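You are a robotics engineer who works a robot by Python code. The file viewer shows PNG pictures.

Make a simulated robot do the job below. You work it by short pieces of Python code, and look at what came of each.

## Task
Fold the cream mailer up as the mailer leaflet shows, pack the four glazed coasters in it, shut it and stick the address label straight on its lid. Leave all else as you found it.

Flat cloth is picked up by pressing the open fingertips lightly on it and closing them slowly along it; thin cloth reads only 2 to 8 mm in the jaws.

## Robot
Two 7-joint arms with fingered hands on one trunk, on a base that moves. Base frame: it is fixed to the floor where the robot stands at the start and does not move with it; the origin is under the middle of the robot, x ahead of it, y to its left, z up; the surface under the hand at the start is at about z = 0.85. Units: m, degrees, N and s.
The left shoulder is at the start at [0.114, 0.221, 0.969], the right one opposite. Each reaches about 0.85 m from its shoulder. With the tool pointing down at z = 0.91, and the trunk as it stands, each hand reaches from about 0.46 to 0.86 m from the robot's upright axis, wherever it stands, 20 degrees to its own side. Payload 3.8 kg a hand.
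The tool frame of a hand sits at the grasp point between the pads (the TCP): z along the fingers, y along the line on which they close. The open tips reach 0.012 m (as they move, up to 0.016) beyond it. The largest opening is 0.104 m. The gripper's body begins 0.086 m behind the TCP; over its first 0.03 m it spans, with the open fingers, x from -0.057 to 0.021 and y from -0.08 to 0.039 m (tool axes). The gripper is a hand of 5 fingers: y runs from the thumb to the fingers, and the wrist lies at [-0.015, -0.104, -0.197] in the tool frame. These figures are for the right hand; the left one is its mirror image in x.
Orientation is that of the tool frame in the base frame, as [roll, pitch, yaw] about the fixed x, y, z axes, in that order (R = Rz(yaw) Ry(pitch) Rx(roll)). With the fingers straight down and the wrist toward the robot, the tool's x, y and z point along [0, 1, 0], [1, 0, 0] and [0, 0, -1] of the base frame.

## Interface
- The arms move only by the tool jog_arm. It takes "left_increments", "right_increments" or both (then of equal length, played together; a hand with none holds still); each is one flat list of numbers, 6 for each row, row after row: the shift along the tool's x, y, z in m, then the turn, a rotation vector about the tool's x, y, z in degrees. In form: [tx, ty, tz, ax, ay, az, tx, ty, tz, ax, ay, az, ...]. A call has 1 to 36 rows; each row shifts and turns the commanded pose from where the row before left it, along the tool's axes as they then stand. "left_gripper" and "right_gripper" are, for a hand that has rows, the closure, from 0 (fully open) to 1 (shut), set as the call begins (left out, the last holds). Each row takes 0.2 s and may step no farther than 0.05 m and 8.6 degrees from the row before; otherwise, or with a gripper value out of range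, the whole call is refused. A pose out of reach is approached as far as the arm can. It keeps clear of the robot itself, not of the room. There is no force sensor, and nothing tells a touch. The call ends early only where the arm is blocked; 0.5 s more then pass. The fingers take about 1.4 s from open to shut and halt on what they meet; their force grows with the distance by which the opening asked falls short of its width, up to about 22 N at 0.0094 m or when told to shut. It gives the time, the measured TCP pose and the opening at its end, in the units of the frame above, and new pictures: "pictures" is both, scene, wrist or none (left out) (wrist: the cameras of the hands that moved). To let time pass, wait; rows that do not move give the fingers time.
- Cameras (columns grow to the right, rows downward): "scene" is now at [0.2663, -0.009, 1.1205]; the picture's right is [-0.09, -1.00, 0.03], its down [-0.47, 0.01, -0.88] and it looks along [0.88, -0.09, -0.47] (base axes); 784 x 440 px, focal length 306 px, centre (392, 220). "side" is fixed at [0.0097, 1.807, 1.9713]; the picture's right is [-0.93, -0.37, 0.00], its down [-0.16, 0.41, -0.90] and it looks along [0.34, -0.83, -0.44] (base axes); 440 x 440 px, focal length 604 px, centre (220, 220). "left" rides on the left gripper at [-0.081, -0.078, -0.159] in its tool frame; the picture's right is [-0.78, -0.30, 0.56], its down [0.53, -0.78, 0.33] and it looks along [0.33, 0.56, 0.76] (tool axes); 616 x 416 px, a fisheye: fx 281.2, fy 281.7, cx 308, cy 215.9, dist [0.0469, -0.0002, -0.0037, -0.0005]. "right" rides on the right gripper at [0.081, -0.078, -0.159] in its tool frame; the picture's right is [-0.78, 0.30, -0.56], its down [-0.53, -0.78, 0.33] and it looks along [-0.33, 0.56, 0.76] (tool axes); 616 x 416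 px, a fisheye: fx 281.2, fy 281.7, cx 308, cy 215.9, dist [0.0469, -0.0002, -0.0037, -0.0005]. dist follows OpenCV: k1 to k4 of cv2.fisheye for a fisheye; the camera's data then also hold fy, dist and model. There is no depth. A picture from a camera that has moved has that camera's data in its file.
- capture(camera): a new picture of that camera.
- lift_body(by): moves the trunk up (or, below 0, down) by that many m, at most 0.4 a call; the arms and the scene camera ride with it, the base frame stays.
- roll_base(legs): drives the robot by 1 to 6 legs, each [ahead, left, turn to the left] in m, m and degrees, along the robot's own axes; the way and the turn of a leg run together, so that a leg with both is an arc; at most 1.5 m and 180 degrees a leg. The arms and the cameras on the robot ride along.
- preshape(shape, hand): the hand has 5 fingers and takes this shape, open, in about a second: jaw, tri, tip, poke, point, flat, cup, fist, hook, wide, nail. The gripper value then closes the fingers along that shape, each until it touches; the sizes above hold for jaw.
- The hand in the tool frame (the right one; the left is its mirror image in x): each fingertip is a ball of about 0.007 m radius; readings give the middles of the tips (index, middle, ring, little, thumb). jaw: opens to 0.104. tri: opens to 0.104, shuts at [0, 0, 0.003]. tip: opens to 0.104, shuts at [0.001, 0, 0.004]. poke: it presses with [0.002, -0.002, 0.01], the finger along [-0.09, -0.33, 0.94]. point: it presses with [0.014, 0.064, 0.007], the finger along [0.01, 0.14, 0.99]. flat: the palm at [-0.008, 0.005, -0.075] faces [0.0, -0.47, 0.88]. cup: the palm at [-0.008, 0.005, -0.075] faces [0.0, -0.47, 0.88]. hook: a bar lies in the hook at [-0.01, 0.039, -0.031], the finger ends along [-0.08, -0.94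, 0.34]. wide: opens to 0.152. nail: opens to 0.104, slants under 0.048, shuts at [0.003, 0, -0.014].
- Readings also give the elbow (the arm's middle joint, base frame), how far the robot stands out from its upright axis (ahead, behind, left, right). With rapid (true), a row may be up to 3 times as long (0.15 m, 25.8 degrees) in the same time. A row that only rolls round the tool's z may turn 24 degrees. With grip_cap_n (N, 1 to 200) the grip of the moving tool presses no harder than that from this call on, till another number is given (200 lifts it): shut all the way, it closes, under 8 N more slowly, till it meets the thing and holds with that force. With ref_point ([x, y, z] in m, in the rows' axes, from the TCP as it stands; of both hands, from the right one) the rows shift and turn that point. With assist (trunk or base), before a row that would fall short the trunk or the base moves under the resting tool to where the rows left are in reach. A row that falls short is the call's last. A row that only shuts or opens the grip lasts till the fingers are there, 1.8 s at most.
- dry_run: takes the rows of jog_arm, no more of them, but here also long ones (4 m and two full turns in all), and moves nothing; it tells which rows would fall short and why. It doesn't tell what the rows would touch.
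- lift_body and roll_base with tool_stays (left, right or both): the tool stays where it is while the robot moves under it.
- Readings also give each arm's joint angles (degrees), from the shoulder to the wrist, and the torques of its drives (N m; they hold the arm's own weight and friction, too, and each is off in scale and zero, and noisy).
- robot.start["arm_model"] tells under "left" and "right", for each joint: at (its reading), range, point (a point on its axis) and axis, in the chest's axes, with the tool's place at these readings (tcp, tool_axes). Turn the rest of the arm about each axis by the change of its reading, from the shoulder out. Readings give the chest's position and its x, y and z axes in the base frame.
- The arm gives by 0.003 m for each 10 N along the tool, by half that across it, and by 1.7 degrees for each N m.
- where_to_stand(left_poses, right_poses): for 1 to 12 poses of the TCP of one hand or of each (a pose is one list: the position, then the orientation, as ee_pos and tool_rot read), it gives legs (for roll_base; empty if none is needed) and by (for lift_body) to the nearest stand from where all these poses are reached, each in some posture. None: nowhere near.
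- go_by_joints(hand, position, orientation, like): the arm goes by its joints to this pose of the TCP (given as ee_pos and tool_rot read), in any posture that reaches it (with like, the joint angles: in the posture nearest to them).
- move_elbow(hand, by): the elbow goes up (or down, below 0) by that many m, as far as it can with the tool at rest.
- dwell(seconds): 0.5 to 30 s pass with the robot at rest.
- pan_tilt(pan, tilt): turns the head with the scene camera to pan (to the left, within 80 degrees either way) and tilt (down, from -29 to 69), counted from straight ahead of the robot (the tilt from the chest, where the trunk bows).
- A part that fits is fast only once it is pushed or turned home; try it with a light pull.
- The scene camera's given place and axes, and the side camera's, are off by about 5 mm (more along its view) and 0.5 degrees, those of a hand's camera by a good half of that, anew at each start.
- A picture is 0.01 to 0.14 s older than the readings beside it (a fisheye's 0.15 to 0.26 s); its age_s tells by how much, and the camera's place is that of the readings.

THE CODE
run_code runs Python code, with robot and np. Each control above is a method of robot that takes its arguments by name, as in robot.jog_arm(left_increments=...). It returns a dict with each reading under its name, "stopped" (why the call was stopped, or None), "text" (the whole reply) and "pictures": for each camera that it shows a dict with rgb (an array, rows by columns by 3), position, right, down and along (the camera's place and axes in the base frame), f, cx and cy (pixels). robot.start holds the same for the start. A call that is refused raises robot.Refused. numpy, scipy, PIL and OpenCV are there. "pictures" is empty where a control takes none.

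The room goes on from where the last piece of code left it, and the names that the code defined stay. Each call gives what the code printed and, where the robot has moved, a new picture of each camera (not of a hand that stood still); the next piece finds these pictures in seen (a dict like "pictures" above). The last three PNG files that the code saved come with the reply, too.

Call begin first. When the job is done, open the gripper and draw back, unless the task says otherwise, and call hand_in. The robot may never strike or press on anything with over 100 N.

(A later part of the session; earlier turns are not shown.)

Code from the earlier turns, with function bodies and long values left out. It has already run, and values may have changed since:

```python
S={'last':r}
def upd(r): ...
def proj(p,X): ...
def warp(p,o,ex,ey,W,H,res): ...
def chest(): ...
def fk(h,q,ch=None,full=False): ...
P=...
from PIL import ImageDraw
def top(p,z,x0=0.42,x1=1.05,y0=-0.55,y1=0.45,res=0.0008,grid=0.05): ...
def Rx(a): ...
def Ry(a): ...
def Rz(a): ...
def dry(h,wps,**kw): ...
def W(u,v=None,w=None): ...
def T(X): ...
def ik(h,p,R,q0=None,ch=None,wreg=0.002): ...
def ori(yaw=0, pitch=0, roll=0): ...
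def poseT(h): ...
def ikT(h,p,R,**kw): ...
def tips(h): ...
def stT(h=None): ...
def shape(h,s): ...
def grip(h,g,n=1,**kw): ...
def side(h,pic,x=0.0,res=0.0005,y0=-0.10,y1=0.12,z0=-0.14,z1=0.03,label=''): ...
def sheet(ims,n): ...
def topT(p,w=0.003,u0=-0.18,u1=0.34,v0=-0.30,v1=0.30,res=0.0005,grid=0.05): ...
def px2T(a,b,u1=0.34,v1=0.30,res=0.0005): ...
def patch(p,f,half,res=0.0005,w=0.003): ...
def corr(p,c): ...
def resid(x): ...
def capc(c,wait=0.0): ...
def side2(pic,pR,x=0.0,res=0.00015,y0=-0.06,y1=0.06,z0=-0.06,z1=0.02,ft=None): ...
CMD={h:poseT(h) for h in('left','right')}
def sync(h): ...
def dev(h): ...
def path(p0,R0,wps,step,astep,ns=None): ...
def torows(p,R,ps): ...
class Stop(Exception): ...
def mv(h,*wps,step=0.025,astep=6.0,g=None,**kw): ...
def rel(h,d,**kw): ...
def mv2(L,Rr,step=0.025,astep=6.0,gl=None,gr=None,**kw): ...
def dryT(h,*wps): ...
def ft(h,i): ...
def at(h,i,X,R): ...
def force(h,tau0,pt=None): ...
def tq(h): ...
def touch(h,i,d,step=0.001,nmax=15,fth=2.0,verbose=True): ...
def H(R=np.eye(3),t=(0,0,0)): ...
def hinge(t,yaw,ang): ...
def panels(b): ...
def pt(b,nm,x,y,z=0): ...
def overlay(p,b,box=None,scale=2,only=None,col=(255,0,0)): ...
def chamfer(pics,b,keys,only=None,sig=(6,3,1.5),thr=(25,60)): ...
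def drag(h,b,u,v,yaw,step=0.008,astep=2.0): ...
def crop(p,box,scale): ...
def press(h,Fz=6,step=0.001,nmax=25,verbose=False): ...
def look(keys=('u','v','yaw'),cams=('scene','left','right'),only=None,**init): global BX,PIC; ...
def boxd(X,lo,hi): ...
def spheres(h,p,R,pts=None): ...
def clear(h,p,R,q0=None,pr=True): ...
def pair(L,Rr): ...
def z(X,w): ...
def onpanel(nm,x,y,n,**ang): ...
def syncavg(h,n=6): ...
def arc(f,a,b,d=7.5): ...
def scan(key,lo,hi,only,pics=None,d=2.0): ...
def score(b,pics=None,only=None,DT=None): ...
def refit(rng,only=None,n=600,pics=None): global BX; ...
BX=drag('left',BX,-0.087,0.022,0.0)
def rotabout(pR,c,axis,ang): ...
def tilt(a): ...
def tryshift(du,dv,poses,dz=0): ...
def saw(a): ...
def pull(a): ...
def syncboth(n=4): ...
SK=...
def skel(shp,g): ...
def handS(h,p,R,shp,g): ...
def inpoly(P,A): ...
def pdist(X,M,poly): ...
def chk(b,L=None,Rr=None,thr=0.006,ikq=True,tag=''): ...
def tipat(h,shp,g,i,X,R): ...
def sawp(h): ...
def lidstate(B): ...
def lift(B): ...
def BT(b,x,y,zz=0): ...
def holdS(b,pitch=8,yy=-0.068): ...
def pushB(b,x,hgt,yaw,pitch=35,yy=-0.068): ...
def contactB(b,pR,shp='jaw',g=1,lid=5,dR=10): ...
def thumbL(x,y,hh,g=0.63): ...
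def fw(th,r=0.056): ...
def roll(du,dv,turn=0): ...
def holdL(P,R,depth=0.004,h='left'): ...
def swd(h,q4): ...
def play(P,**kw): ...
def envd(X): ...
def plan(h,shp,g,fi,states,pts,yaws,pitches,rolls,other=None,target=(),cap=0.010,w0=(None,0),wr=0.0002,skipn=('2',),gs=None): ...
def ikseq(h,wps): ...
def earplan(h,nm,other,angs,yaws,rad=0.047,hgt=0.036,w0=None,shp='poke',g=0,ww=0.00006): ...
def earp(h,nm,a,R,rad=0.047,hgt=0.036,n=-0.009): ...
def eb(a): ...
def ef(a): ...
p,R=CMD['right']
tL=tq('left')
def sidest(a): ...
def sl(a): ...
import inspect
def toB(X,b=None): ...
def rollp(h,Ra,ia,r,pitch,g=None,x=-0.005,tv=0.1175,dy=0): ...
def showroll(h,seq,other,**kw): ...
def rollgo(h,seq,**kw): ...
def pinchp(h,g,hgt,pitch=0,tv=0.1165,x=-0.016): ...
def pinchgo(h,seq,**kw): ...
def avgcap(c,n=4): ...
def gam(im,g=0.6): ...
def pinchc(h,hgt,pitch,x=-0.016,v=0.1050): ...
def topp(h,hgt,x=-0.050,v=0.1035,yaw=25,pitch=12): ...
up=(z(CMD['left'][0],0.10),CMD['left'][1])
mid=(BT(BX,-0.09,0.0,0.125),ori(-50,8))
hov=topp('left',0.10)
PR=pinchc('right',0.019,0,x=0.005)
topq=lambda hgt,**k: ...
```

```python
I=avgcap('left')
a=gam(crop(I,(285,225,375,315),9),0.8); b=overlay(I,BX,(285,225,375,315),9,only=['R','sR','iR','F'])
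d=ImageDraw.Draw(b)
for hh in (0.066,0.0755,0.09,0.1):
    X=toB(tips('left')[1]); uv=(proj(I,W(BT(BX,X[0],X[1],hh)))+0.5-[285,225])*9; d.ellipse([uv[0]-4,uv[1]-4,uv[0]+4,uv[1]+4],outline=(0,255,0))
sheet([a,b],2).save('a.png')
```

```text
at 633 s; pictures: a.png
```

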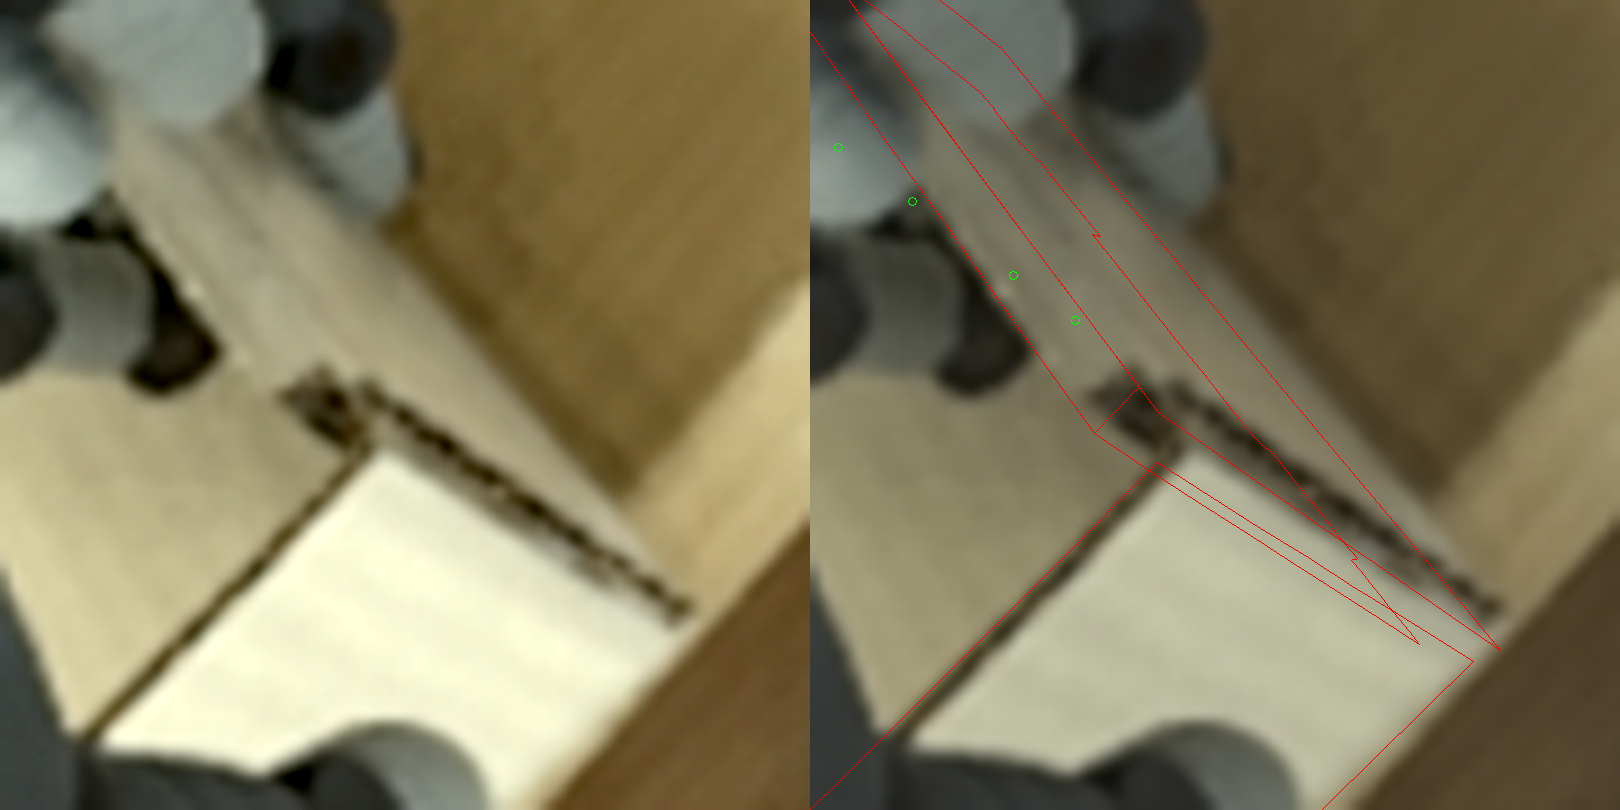

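```python
BX.update(v=0.0499,u=-0.1045,yaw=-3.1)
CMD['left']=(CMD['left'][0]+[-0.0015,0,0.0008],CMD['left'][1])
rel('right',[0,0,0.002]); grip('right',0.90); print(S['right_width'])
mv('left',topq(0.080),step=0.01); print(np.round(toB(tips('left'))[1],4)); t0=tq('left'); IM=[capc('left',0.5)]
for hh in (0.076,0.073,0.070,0.067,0.064,0.061):
    mv('left',topq(hh),quiet=True); print(hh,dev('left')[0],force('left',t0),np.round(toB(tips('left'))[1],4),S['left_fingertips'][1],S['right_width'],dev('right')[0])
    if abs(toB(tips('left'))[1][1]+0.1035)>0.006: break
IM.append(capc('left',0.5))
sheet([gam(crop(i,(240,190,350,300),7),0.8) for i in IM],2).save('a.png')
```

```text
r [-0.103  -0.055   0.0218] dev [0.6 0.3 0.3] [-0.1  0.2 -0.1] w 0.0091 q [ 58  41 -64  95  89 -66 -47]
0.0119
l [-0.1959 -0.0479  0.0736] dev [ 0.4 -1.1 -0.3] [ 0.3  0.1 -0.2] w 0.0523 q [ 36  26 -67 132  -1 -82  52]
[-0.0515 -0.1043  0.079 ]
0.076 [ 0.1 -0.4  0.6] [-0.5 -0.2  3.4] [-0.051  -0.1049  0.0756] [0.0106, 0.034, 0.0045] 0.0089 [ 1.9 -0.9 -0.5]
0.073 [ 0.1 -1.3  1.8] [ 0.5 -1.3  6.5] [-0.0515 -0.1062  0.0763] [0.0101, 0.0343, 0.0022] 0.0094 [ 1.8 -1.  -0.8]
0.07 [ 1.4 -0.   6.6] [ 0.   0.1 10.7] [-0.0504 -0.103   0.0772] [0.0117, 0.0332, 0.0031] 0.008 [ 1.4 -0.8 -0.5]
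0.067 [ 2.7 -0.   7. ] [ 0.8 -0.4 12.9] [-0.0492 -0.1029  0.0748] [0.0117, 0.0332, 0.0031] 0.007 [ 1.3  1.2 -0.8]
0.064 [ 2.1 -1.  10.2] [ 1.1 -1.1 17.2] [-0.0494 -0.1034  0.0749] [0.0122, 0.0332, 0.0034] 0.0075 [ 1.1  1.2 -0.7]
0.061 [-0.7 -0.4 12.1] [ 0.5  1.2 20.7] [-0.052  -0.1046  0.0751] [0.0109, 0.0344, 0.0027] 0.0075 [ 0.8  1.4 -0.6]
at 641 s; pictures: scene, left, side, a.png
```

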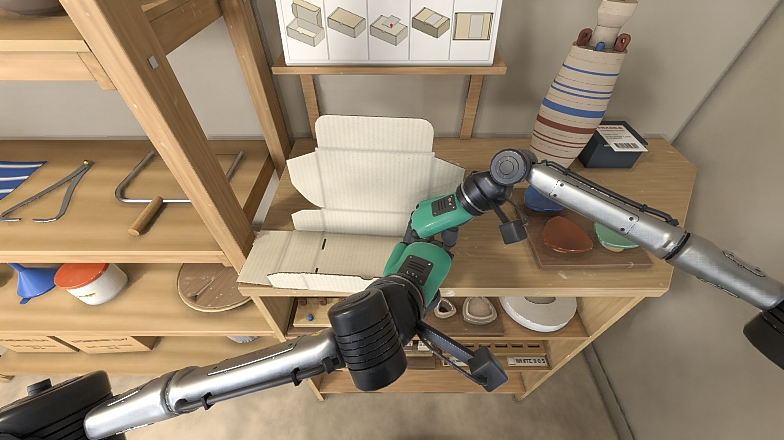

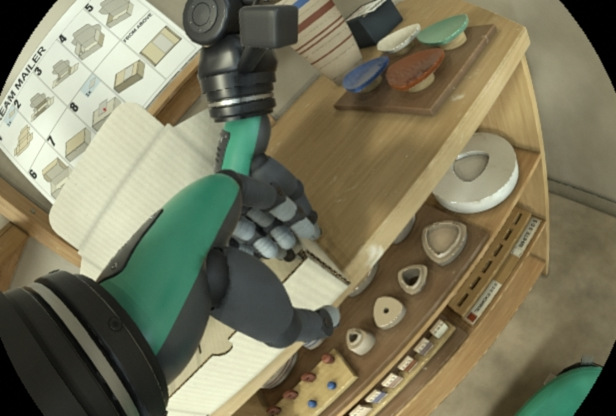

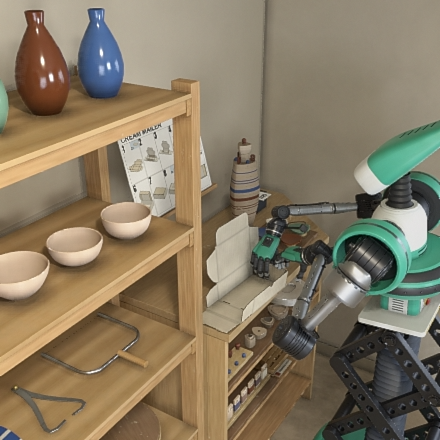

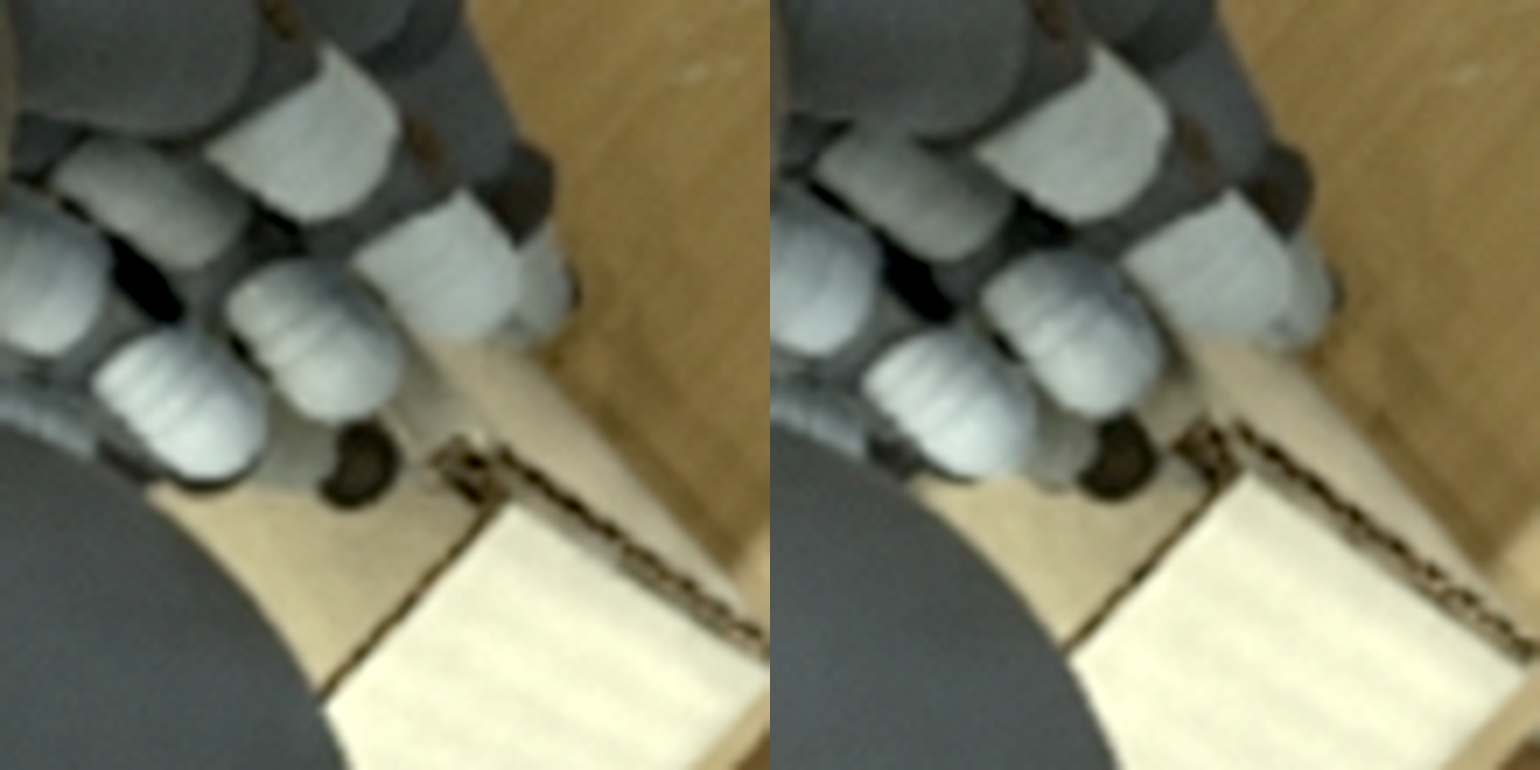

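```python
mv('left',topq(0.0585)); print(force('left',t0),np.round(toB(tips('left'))[1],4)); upd(robot.dwell(seconds=1.5))
print(np.round(toB(tips('right'))[[1,4]],4).tolist())
grip('right',0.80,n=2); print(S['right_width'],np.round(toB(tips('right'))[[1,4]],4).tolist())
grip('right',0.68,n=2); print(S['right_width'],np.round(toB(tips('right'))[[1,4]],4).tolist())
IM=[capc('left',0.5)]; Sc=[capc('scene')]
mv('left',topq(0.080),step=0.003); mv('left',topq(0.10)); IM.append(capc('left',0.5))
mv('left',(BT(BX,-0.07,0.04,0.125),ori(-65,5)))
look(None)
sheet([gam(crop(i,(240,190,380,330),5.5),0.8) for i in IM],2).save('a.png')
gam(crop(PIC['left'],(180,80,480,300),3.2),0.8).save('b.png')
```

```text
STOPPED None {'left': (array([ 1. , -0.4, 15.2]), array([-0.6, -2.2, -0.1]))}
Traceback (most recent call last):
  File "code102", line 1, in <module>
    mv('left',topq(0.0585)); print(force('left',t0),np.round(toB(tips('left'))[1],4)); upd(robot.dwell(seconds=1.5))
    ~~^^^^^^^^^^^^^^^^^^^^^
  File "code14", line 40, in mv
    return play({h:path(*CMD[h],wps,step,astep)},g={h:g},**kw)
  File "code68", line 11, in play
    return _play2(P,**kw)
  File "code29", line 19, in play
    if not soft: raise Stop(r['stopped'])
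                 ^^^^^^^^^^^^^^^^^^^^^^^^
Stop: None
at 641 s; pictures: scene, side
```

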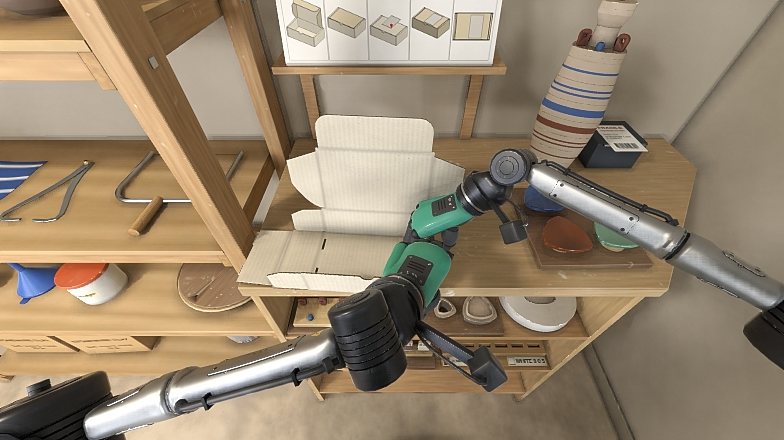

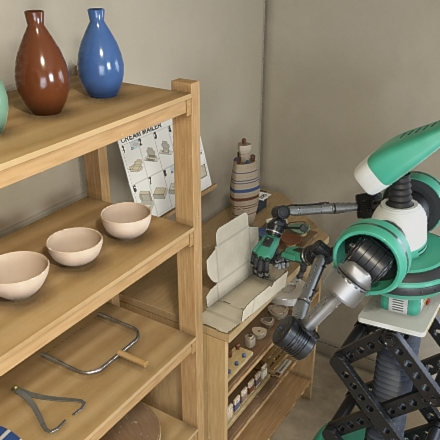

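```python
CMD['left']=topq(0.0585)
print(force('left',t0),np.round(toB(tips('left'))[1],4)); upd(robot.dwell(seconds=1.0))
print(np.round(toB(tips('right'))[[1,4]],4).tolist())
grip('right',0.80,n=2); print(S['right_width'],np.round(toB(tips('right'))[[1,4]],4).tolist())
grip('right',0.68,n=2); print(S['right_width'],np.round(toB(tips('right'))[[1,4]],4).tolist())
IM=[capc('left',0.5)]; Sc=[capc('scene')]
mv('left',topq(0.080),step=0.003); mv('left',topq(0.10)); IM.append(capc('left',0.5))
mv('left',(BT(BX,-0.07,0.04,0.125),ori(-65,5)))
look(None)
sheet([gam(crop(i,(240,190,380,330),5.5),0.8) for i in IM],2).save('a.png')
gam(crop(PIC['left'],(180,80,480,300),3.2),0.8).save('b.png')
```

```text
[ 0.5  1.1 24.3] [-0.0513 -0.104   0.0749]
[[0.0174, -0.0952, 0.0179], [0.0089, -0.1186, 0.0194]]
0.0199 [[0.0179, -0.0876, 0.0173], [0.0071, -0.1247, 0.0198]]
0.0322 [[0.017, -0.0804, 0.0185], [0.008, -0.1294, 0.0193]]
l [-0.1951 -0.0465  0.0739] dev [ 1.3  0.2 -0. ] [ 0.1  0.2 -0.2] w 0.0513 q [ 35  26 -66 132  -1 -82  51]
l [-0.1953 -0.0465  0.0915] dev [ 1.   0.2 -2.4] [ 0.2  0.1 -0.1] w 0.0521 q [ 36  25 -65 134   1 -85  50]
l [-0.1746  0.0945  0.1251] dev [-2.4  0.8  0.1] [ 0.2  0.3 -0.5] w 0.0521 q [ 46  57 -45 128  77 -64  -8]
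at 651 s; pictures: scene, right, left, side, a.png, b.png
```

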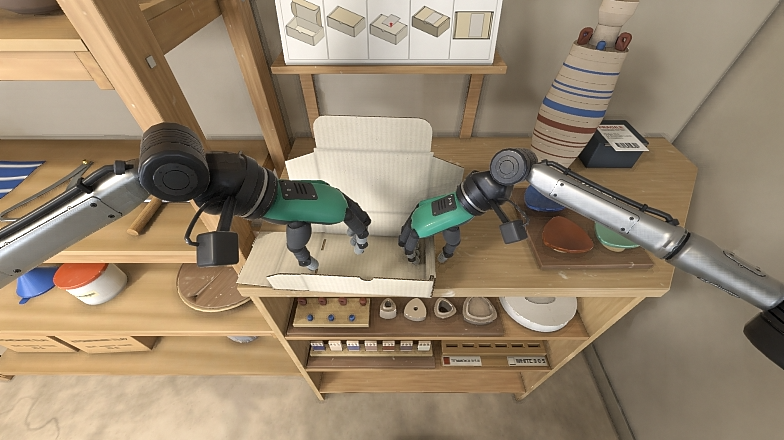

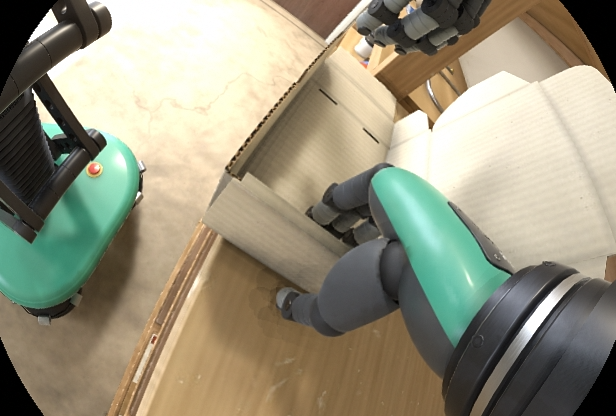

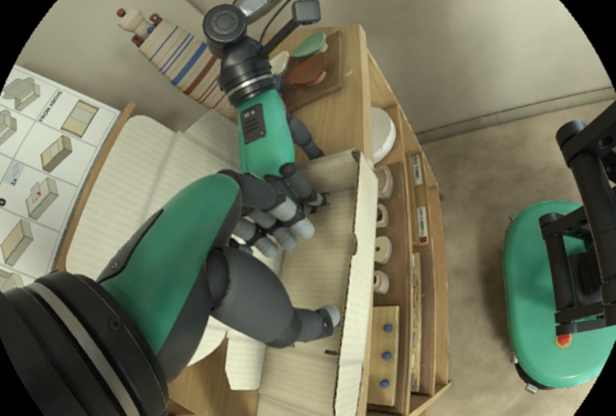

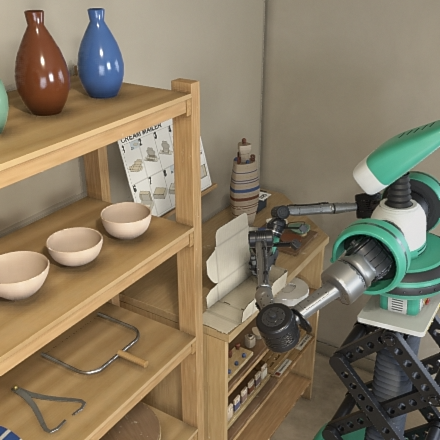

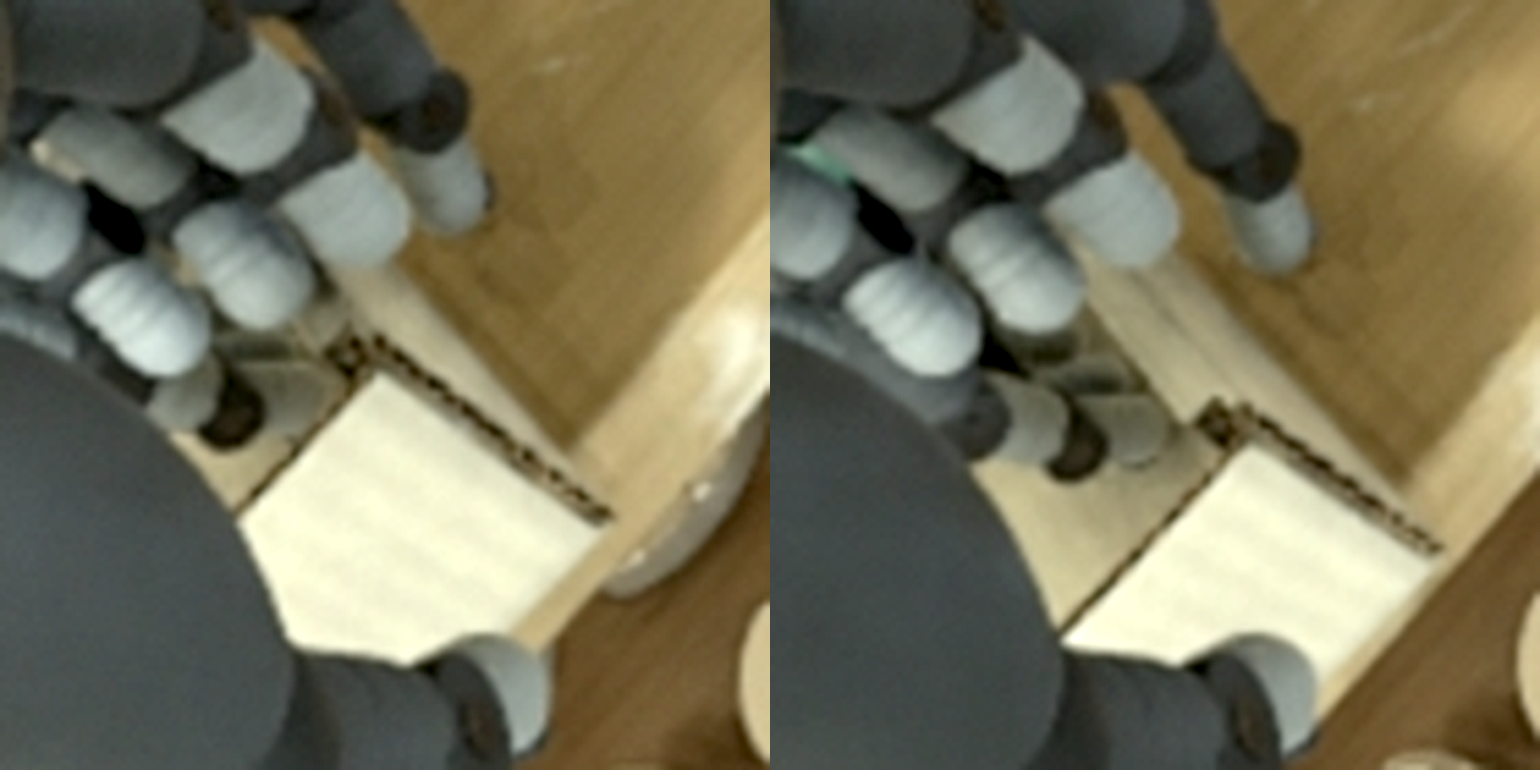

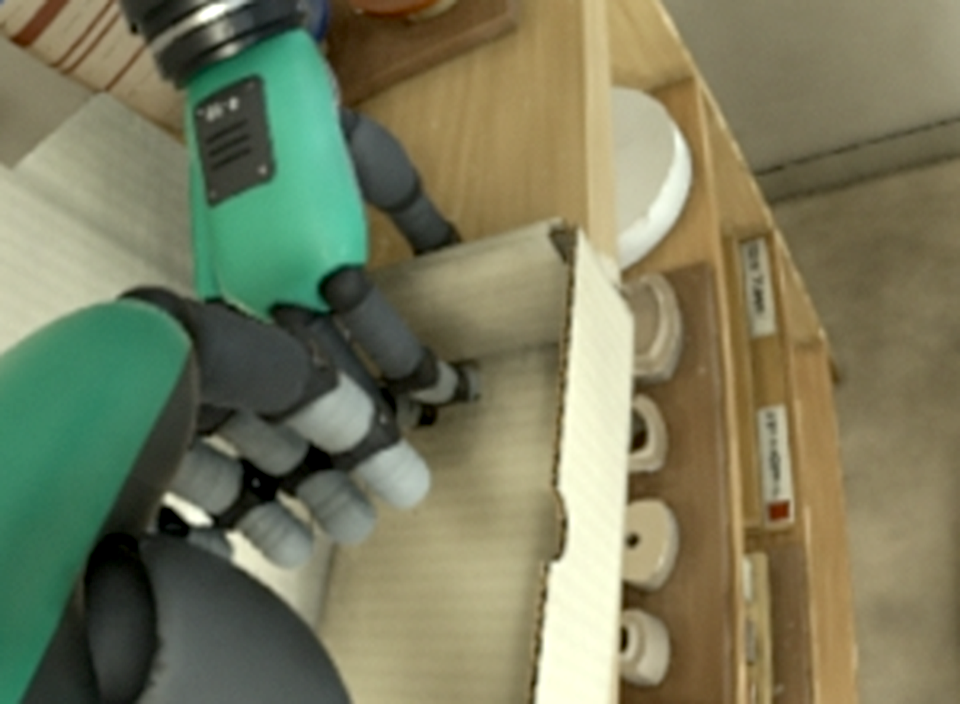

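```python
rel('right',[0,0,0.07]); rel('right',[-0.01,-0.04,0.02])
BX.update(F=88,B=87)
look(None); refit(dict(u=0.003,v=0.003,yaw=1.5,F=4,B=4,R=3,lid=3),n=400)
sheet([overlay(PIC['left'],BX,(180,80,480,300),2.6),gam(crop(PIC['left'],(180,80,480,300),2.6),0.8)],1).save('a.png')
sheet([overlay(PIC['scene'],BX,(220,100,520,320),2.6),overlay(PIC['right'],BX,(150,100,450,320),2.6)],1).save('b.png')
```

```text
r [-0.1007 -0.0545  0.0926] dev [2.9 0.8 1.1] [-0.3  0.1 -0.2] w 0.0322 q [ 63  42 -60  99  92 -72 -41]
r [-0.1129 -0.0944  0.1123] dev [0.8 0.9 0.8] [-0.2  0.  -0.2] w 0.0322 q [ 64  49 -58 103  97 -74 -43]
{'u': -0.1013, 'v': 0.0485, 'yaw': -3.2009, 'F': 83.6264, 'B': 88.2171, 'R': 91.6261, 'lid': -4.9537} score 0.51
at 654 s; pictures: scene, right, side, a.png, b.png
```

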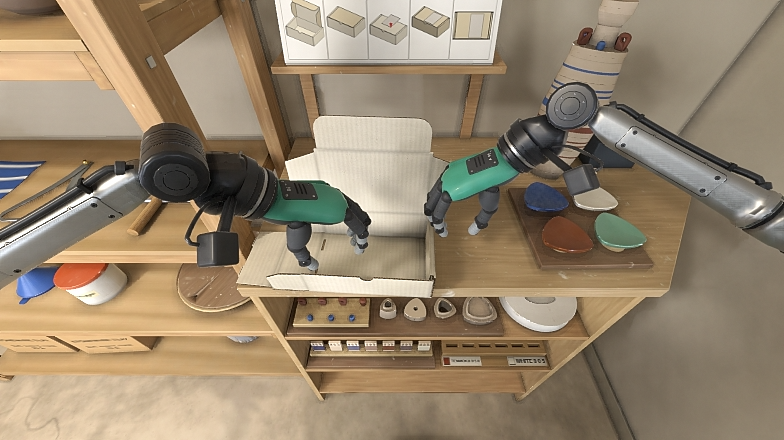

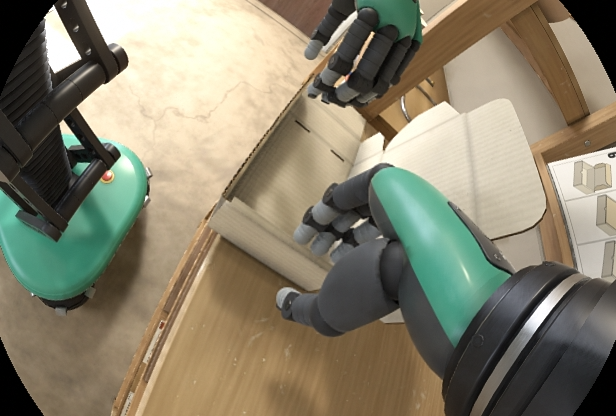

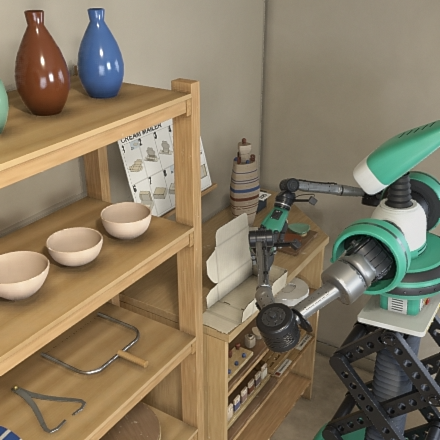

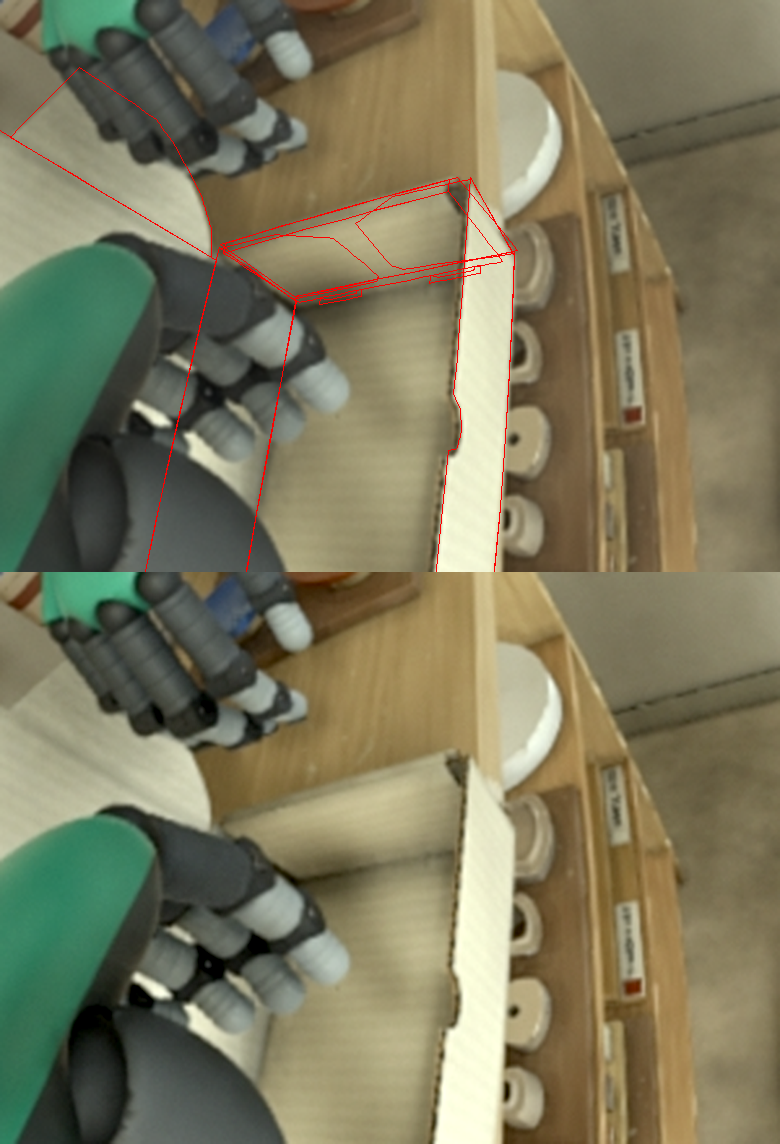

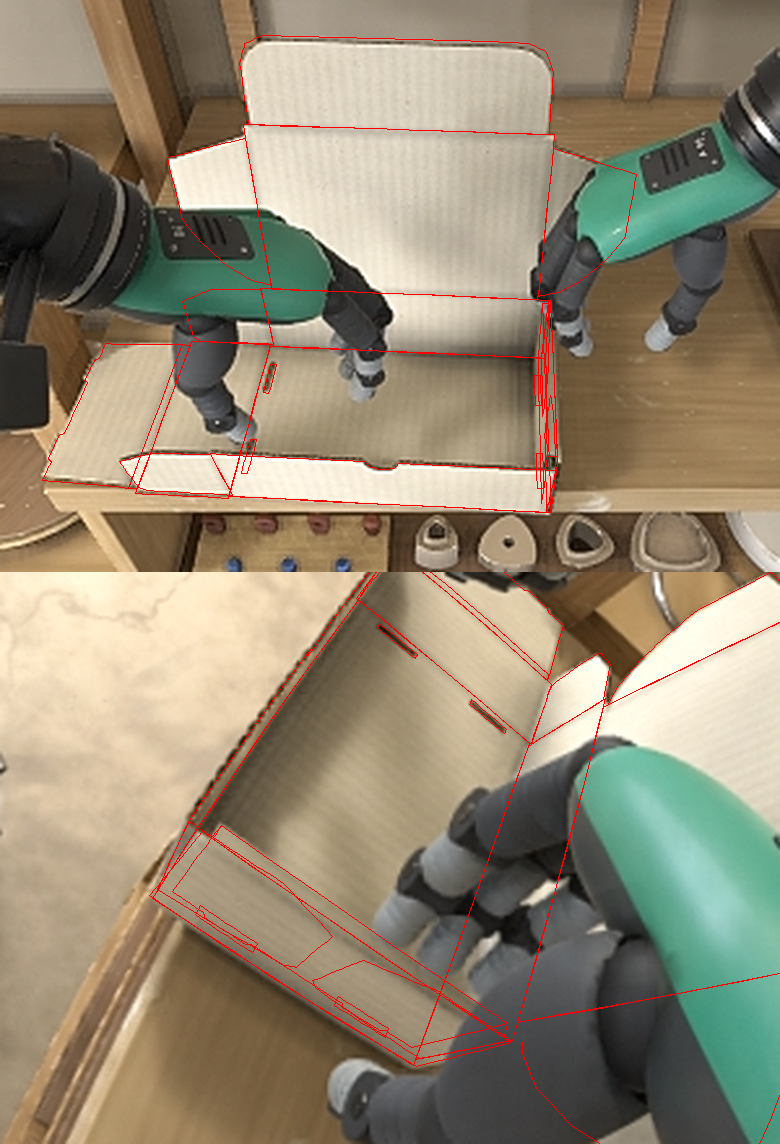

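```python
BX.update(R=90,iR=180,F=85,B=87,lid=-4)
mv('left',(np.array([-0.22,0.10,0.14]),ori(-55,10)))
R=ori(BX['yaw']+90,0)
P=(BT(BX,0.006,-0.105,0.022)-R@[0,0,0.003],R)
chk(BX,(CMD['left'],'jaw',0.5),(P,'jaw',0.8))
b2=dict(BX,v=-0.113,yaw=0,u=-0.104); R2=ori(90,0); P2=(BT(b2,0.006,-0.109,0.022)-R2@[0,0,0.003],R2)
chk(b2,(CMD['left'],'jaw',0.5),(P2,'jaw',0.85))
ikseq('right',[P,P2])
mv('right',(z(P[0],0.10),R),g=0.78); mv('right',P,step=0.015); grip('right',0.85)
mv('right',P2,step=0.008)
BX=dict(b2); look(None); refit(dict(u=0.01,v=0.005,yaw=6),n=400)
sheet([overlay(PIC['scene'],BX,(280,100,680,340),2),overlay(PIC['left'],BX,None,1.3).crop((0,30,800,510))],1).save('b.png')
```

```text
Traceback (most recent call last):
  File "code105", line 2, in <module>
    mv('left',(np.array([-0.22,0.10,0.14]),ori(-55,10)))
    ~~^^^^^^^^^^^^^^^^^^^^^^^^^^^^^^^^^^^^^^^^^^^^^^^^^^
  File "code14", line 40, in mv
    return play({h:path(*CMD[h],wps,step,astep)},g={h:g},**kw)
  File "code68", line 10, in play
    if min(d)<min(DMIN,d0-0.003) or max(d)>max(DMAX,d0+0.003): raise Stop(f'{h} reach {min(d):.3f}..{max(d):.3f} (nothing moved)')
                                                               ^^^^^^^^^^^^^^^^^^^^^^^^^^^^^^^^^^^^^^^^^^^^^^^^^^^^^^^^^^^^^^^^^^^
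Stop: left reach 0.250..0.301 (nothing moved)
at 654 s; pictures: none, as the robot has not moved
```

```python
R=ori(BX['yaw']+90,0)
P=(BT(BX,0.006,-0.105,0.022)-R@[0,0,0.003],R)
chk(BX,(CMD['left'],'jaw',0.5),(P,'jaw',0.8))
b2=dict(BX,v=-0.113,yaw=0,u=-0.104); R2=ori(90,0); P2=(BT(b2,0.006,-0.109,0.022)-R2@[0,0,0.003],R2)
chk(b2,(CMD['left'],'jaw',0.5),(P2,'jaw',0.85))
ikseq('right',[P,P2])
mv('right',(z(P[0],0.10),R),g=0.78); mv('right',P,step=0.015); grip('right',0.85)
mv('right',P2,step=0.008)
BX=dict(b2); look(None); refit(dict(u=0.01,v=0.005,yaw=6),n=400)
sheet([overlay(PIC['scene'],BX,(280,100,680,340),2),overlay(PIC['left'],BX,None,1.3).crop((0,30,800,510))],1).save('b.png')
```

```text
L q[ 46  57 -45 128  77 -64  -7]  | R q[ 58  42 -63  96  89 -65 -45]  | hh middle1-palm 79
 L q[ 46  57 -45 128  77 -64  -7]  | R q[ 53  58 -56  90 104 -72 -70] eFR:index2 5, eBR:middle2 2, sR:little1 6, iR:middle2 0, coast:thumb1 -2 | hh middle0-palm 234
[ 58  42 -63  96  89 -65 -45] [ 53  58 -56  90 104 -72 -70]
r [-0.1002 -0.0561  0.0988] dev [ 0.9  0.5 -1.2] [-0.4  0.4 -0.2] w 0.0233 q [ 64  42 -60 100  92 -72 -38]
r [-0.102  -0.0546  0.0224] dev [-0.9  2.  -2.6] [-0.3  0.4 -0.1] w 0.0225 q [ 57  41 -63  96  88 -65 -44]
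r [-0.0992 -0.2208  0.0257] dev [-1.2  1.2  0.7] [-0.1  0.2 -0.5] w 0.0158 q [ 52  58 -55  91 103 -72 -69]
{'u': -0.1044, 'v': -0.1115, 'yaw': 0.7898} score 0.49
at 663 s; pictures: scene, right, side, b.png
```

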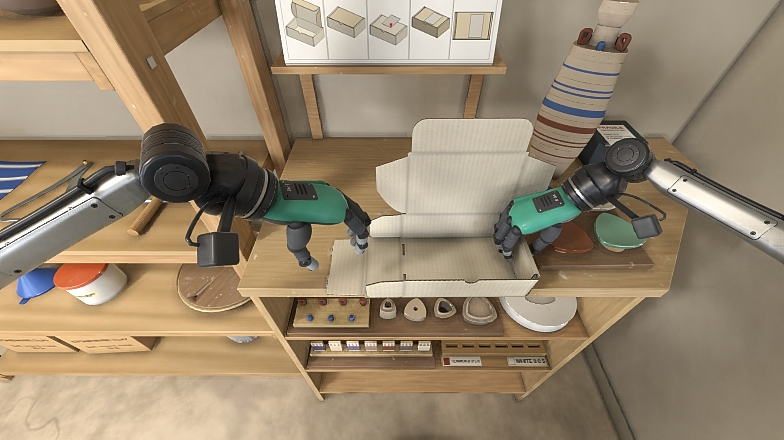

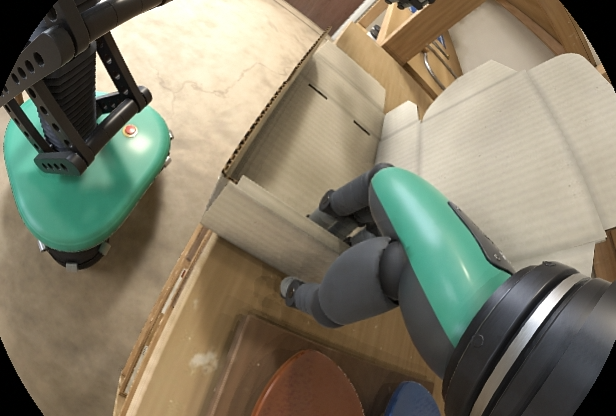

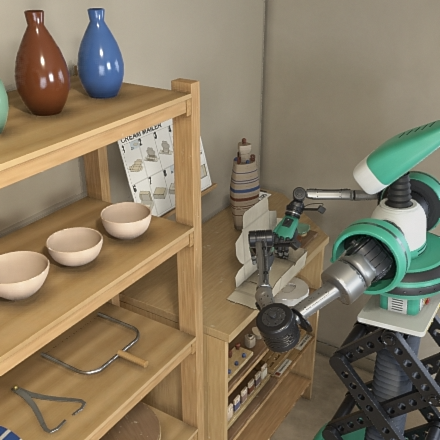

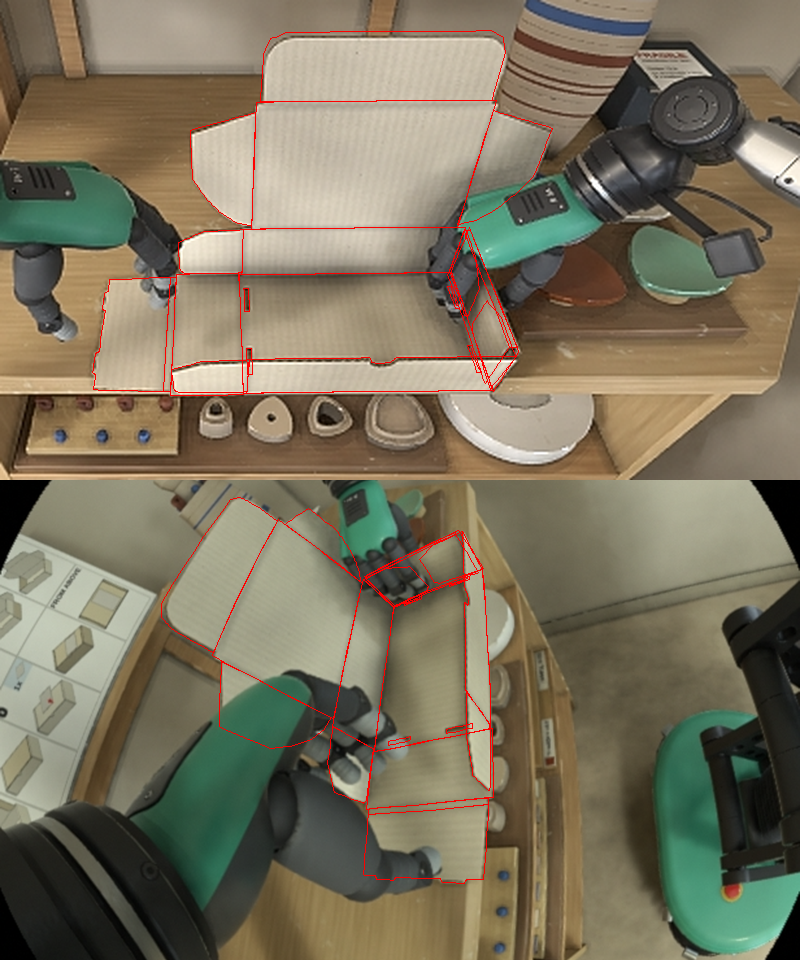

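```python
grip('right',0.8); rel('right',[0,0.005,0.0]); rel('right',[0,0,0.085]); mv('right',(BT(BX,-0.015,-0.04,0.11),ori(85,0)),g=0.6)
rel('left',[0.02,0.04,0])
roll(0,-0.07)
shape('left','poke')
look(None); refit(dict(u=0.004,v=0.004,yaw=2),n=300)
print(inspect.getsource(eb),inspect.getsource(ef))
stT()
sheet([overlay(PIC['scene'],BX,(240,100,640,340),2),overlay(PIC['left'],BX,None,1.3).crop((0,30,800,510))],1).save('b.png')
```

```text
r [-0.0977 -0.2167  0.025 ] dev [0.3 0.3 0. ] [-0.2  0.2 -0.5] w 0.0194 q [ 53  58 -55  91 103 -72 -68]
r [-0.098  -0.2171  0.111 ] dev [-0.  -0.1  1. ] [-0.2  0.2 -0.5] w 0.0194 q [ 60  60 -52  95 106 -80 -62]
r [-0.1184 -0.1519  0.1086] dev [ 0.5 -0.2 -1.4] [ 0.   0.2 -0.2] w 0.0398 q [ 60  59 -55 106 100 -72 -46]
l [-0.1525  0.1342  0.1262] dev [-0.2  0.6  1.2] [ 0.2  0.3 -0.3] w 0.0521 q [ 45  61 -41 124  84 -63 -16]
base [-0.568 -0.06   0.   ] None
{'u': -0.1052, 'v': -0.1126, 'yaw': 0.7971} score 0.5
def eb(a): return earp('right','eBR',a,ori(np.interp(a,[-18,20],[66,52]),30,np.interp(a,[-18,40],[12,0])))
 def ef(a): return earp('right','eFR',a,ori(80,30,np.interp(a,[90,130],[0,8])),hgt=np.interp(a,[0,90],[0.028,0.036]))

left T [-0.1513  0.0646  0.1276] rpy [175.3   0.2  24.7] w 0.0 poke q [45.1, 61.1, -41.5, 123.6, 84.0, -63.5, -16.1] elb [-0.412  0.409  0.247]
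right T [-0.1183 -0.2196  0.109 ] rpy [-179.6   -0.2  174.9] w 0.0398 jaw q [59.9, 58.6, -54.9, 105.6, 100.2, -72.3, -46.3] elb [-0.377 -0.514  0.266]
at 674 s; pictures: scene, right, left, side, b.png
```

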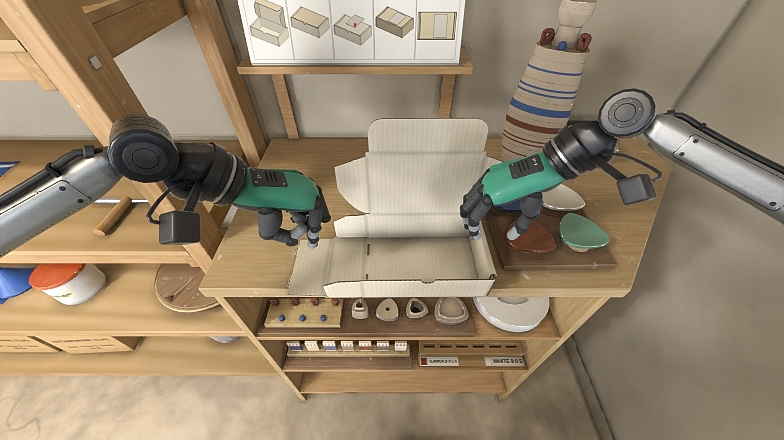

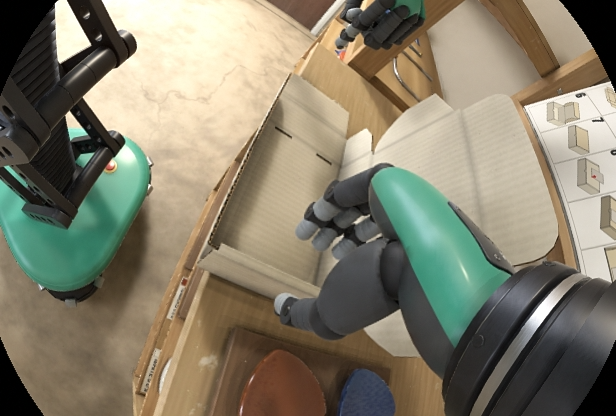

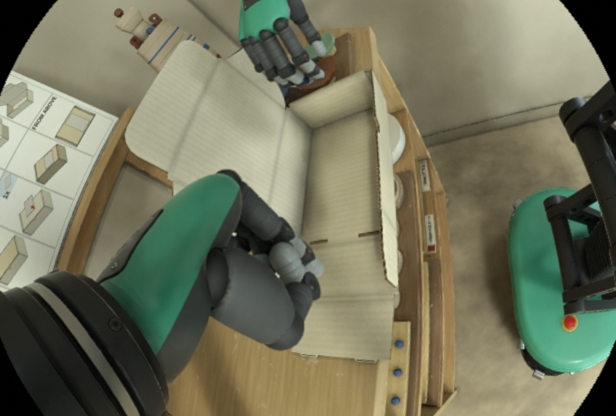

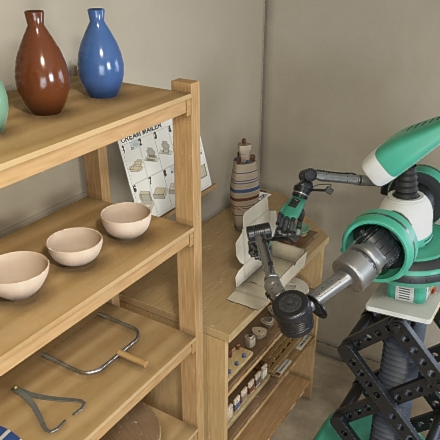

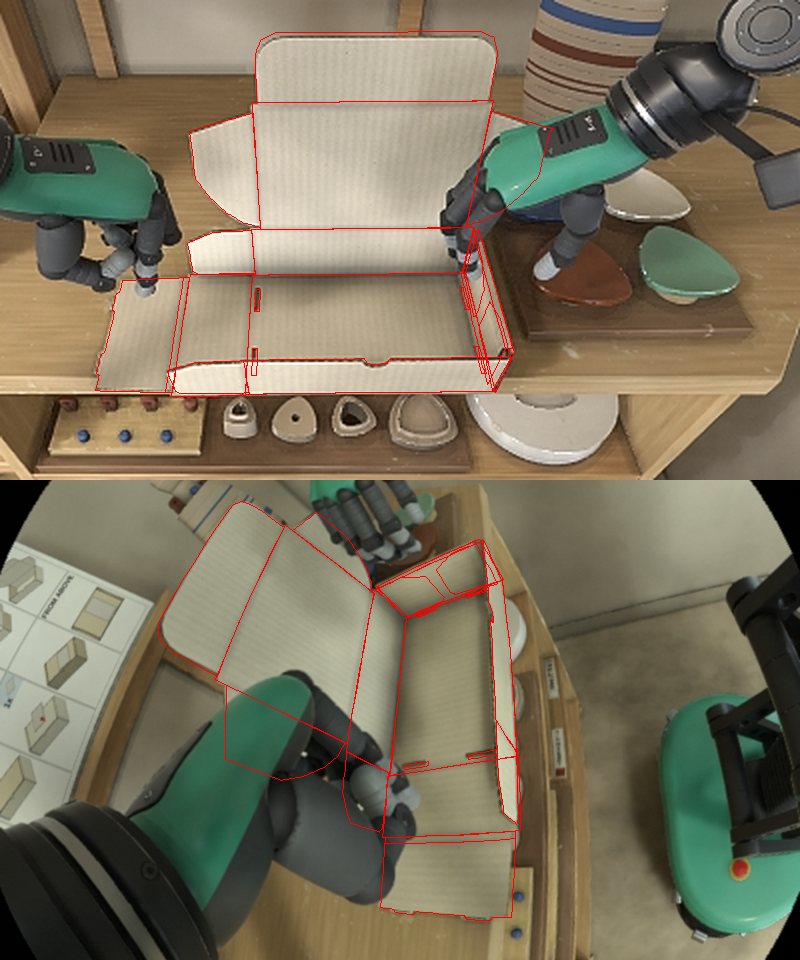

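```python
def ebL(a): return earp('left','eBL',a,ori(-np.interp(a,[-18,20],[66,52]),30,-np.interp(a,[-18,40],[12,0])))
def efL(a): return earp('left','eFL',a,ori(-80,30,-np.interp(a,[90,130],[0,8])),hgt=np.interp(a,[0,90],[0.028,0.036]))
def HRp(): return ((z(BT(BX,-0.003,-0.036),0.0145),ori(BX['yaw']+85,0)),'jaw',0.6)
HR=HRp()
p,R=ebL(-18); pre1=(p+[0,0.04,0.0],R); pre0=(p+[-0.01,0.06,0.05],R)
for w_ in (pre0,pre1): chk(BX,(w_,'poke',0),HR)
for a in (-18,0,30,60,90,120,138): chk(dict(BX,eBL=max(0,min(a,130))),(ebL(a),'poke',0),HR,tag=a)
for a in (-15,0,30,60,90,120,138): chk(dict(BX,eBL=90,eFL=max(0,min(a,130))),(efL(a),'poke',0),HR,tag=a)
dryT('left',pre0,pre1,ebL(-18),*arc(ebL,-18,138,20))
```

```text
L q[ 41  39 -27  77 110 -70 -61] shelf:wrist -35 | R q[ 55  46 -63  98  89 -63 -46] base:index2 2, table:index2 3 | hh index2-middle0 194
 L q[ 41  33 -29  69 108 -69 -68] shelf:wrist -15 | R q[ 55  46 -63  98  89 -63 -46] base:index2 2, table:index2 3 | hh index1-ring0 176
-18 L q[ 41  31 -32  71 106 -65 -65] eBL:thumb1 3 | R q[ 55  46 -63  98  89 -63 -46] base:index2 2, table:index2 3 | hh index1-ring0 138
0 L q[ 32  38 -31  87 102 -51 -57] eBL:index1 -1 | R q[ 55  46 -63  98  89 -63 -46] base:index2 2, table:index2 3 | hh index1-ring0 137
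30 L q[ 26  49 -37 104  89 -30 -39] eBL:index1 -2 | R q[ 55  46 -63  98  89 -63 -46] base:index2 2, table:index2 3 | hh index1-middle0 126
60 L q[ 26  53 -42 111  78 -25 -28] eBL:index1 -1 | R q[ 55  46 -63  98  89 -63 -46] base:index2 2, table:index2 3 | hh index1-middle0 108
90 L q[ 25  50 -42 113  68 -26 -20] eBL:index1 -0 | R q[ 55  46 -63  98  89 -63 -46] base:index2 2, table:index2 3 | hh index1-middle0 84
120 L q[ 25  45 -42 113  61 -29 -15] eBL:index2 1 | R q[ 55  46 -63  98  89 -63 -46] base:index2 2, table:index2 3 | hh index1-middle0 60
138 L q[ 26  42 -42 111  59 -30 -14] eBL:index2 -6, dL:little0 5 | R q[ 55  46 -63  98  89 -63 -46] base:index2 2, table:index2 3 | hh index1-middle0 48
-15 L q[  7  53 -23 115 108 -51 -70] eFL:middle0 3 | R q[ 55  46 -63  98  89 -63 -46] base:index2 2, table:index2 3 | hh middle0-index0 137
0 L q[  9  52 -23 113 108 -53 -70] eFL:index2 1 | R q[ 55  46 -63  98  89 -63 -46] base:index2 2, table:index2 3 | hh middle0-index0 135
30 L q[ 15  49 -26 108 108 -55 -69] eFL:index2 1 | R q[ 55  46 -63  98  89 -63 -46] base:index2 2, table:index2 3 | hh middle0-index0 127
60 L q[ 20  47 -29 105 106 -55 -67] eFL:index2 1 | R q[ 55  46 -63  98  89 -63 -46] base:index2 2, table:index2 3 | hh middle0-middle0 109
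90 L q[ 25  44 -33 103 104 -54 -65] eFL:index1 1 | R q[ 55  46 -63  98  89 -63 -46] base:index2 2, table:index2 3 | hh middle0-middle0 87
120 L q[ 29  39 -36  99 104 -58 -61] eFL:index1 1 | R q[ 55  46 -63  98  89 -63 -46] base:index2 2, table:index2 3 | hh middle0-middle0 63
138 L q[ 30  38 -38  99 104 -59 -60] eFL:index2 -6 | R q[ 55  46 -63  98  89 -63 -46] base:index2 2, table:index2 3 | hh middle0-index0 53
every row is in reach
at 674 s; pictures: scene, side
```

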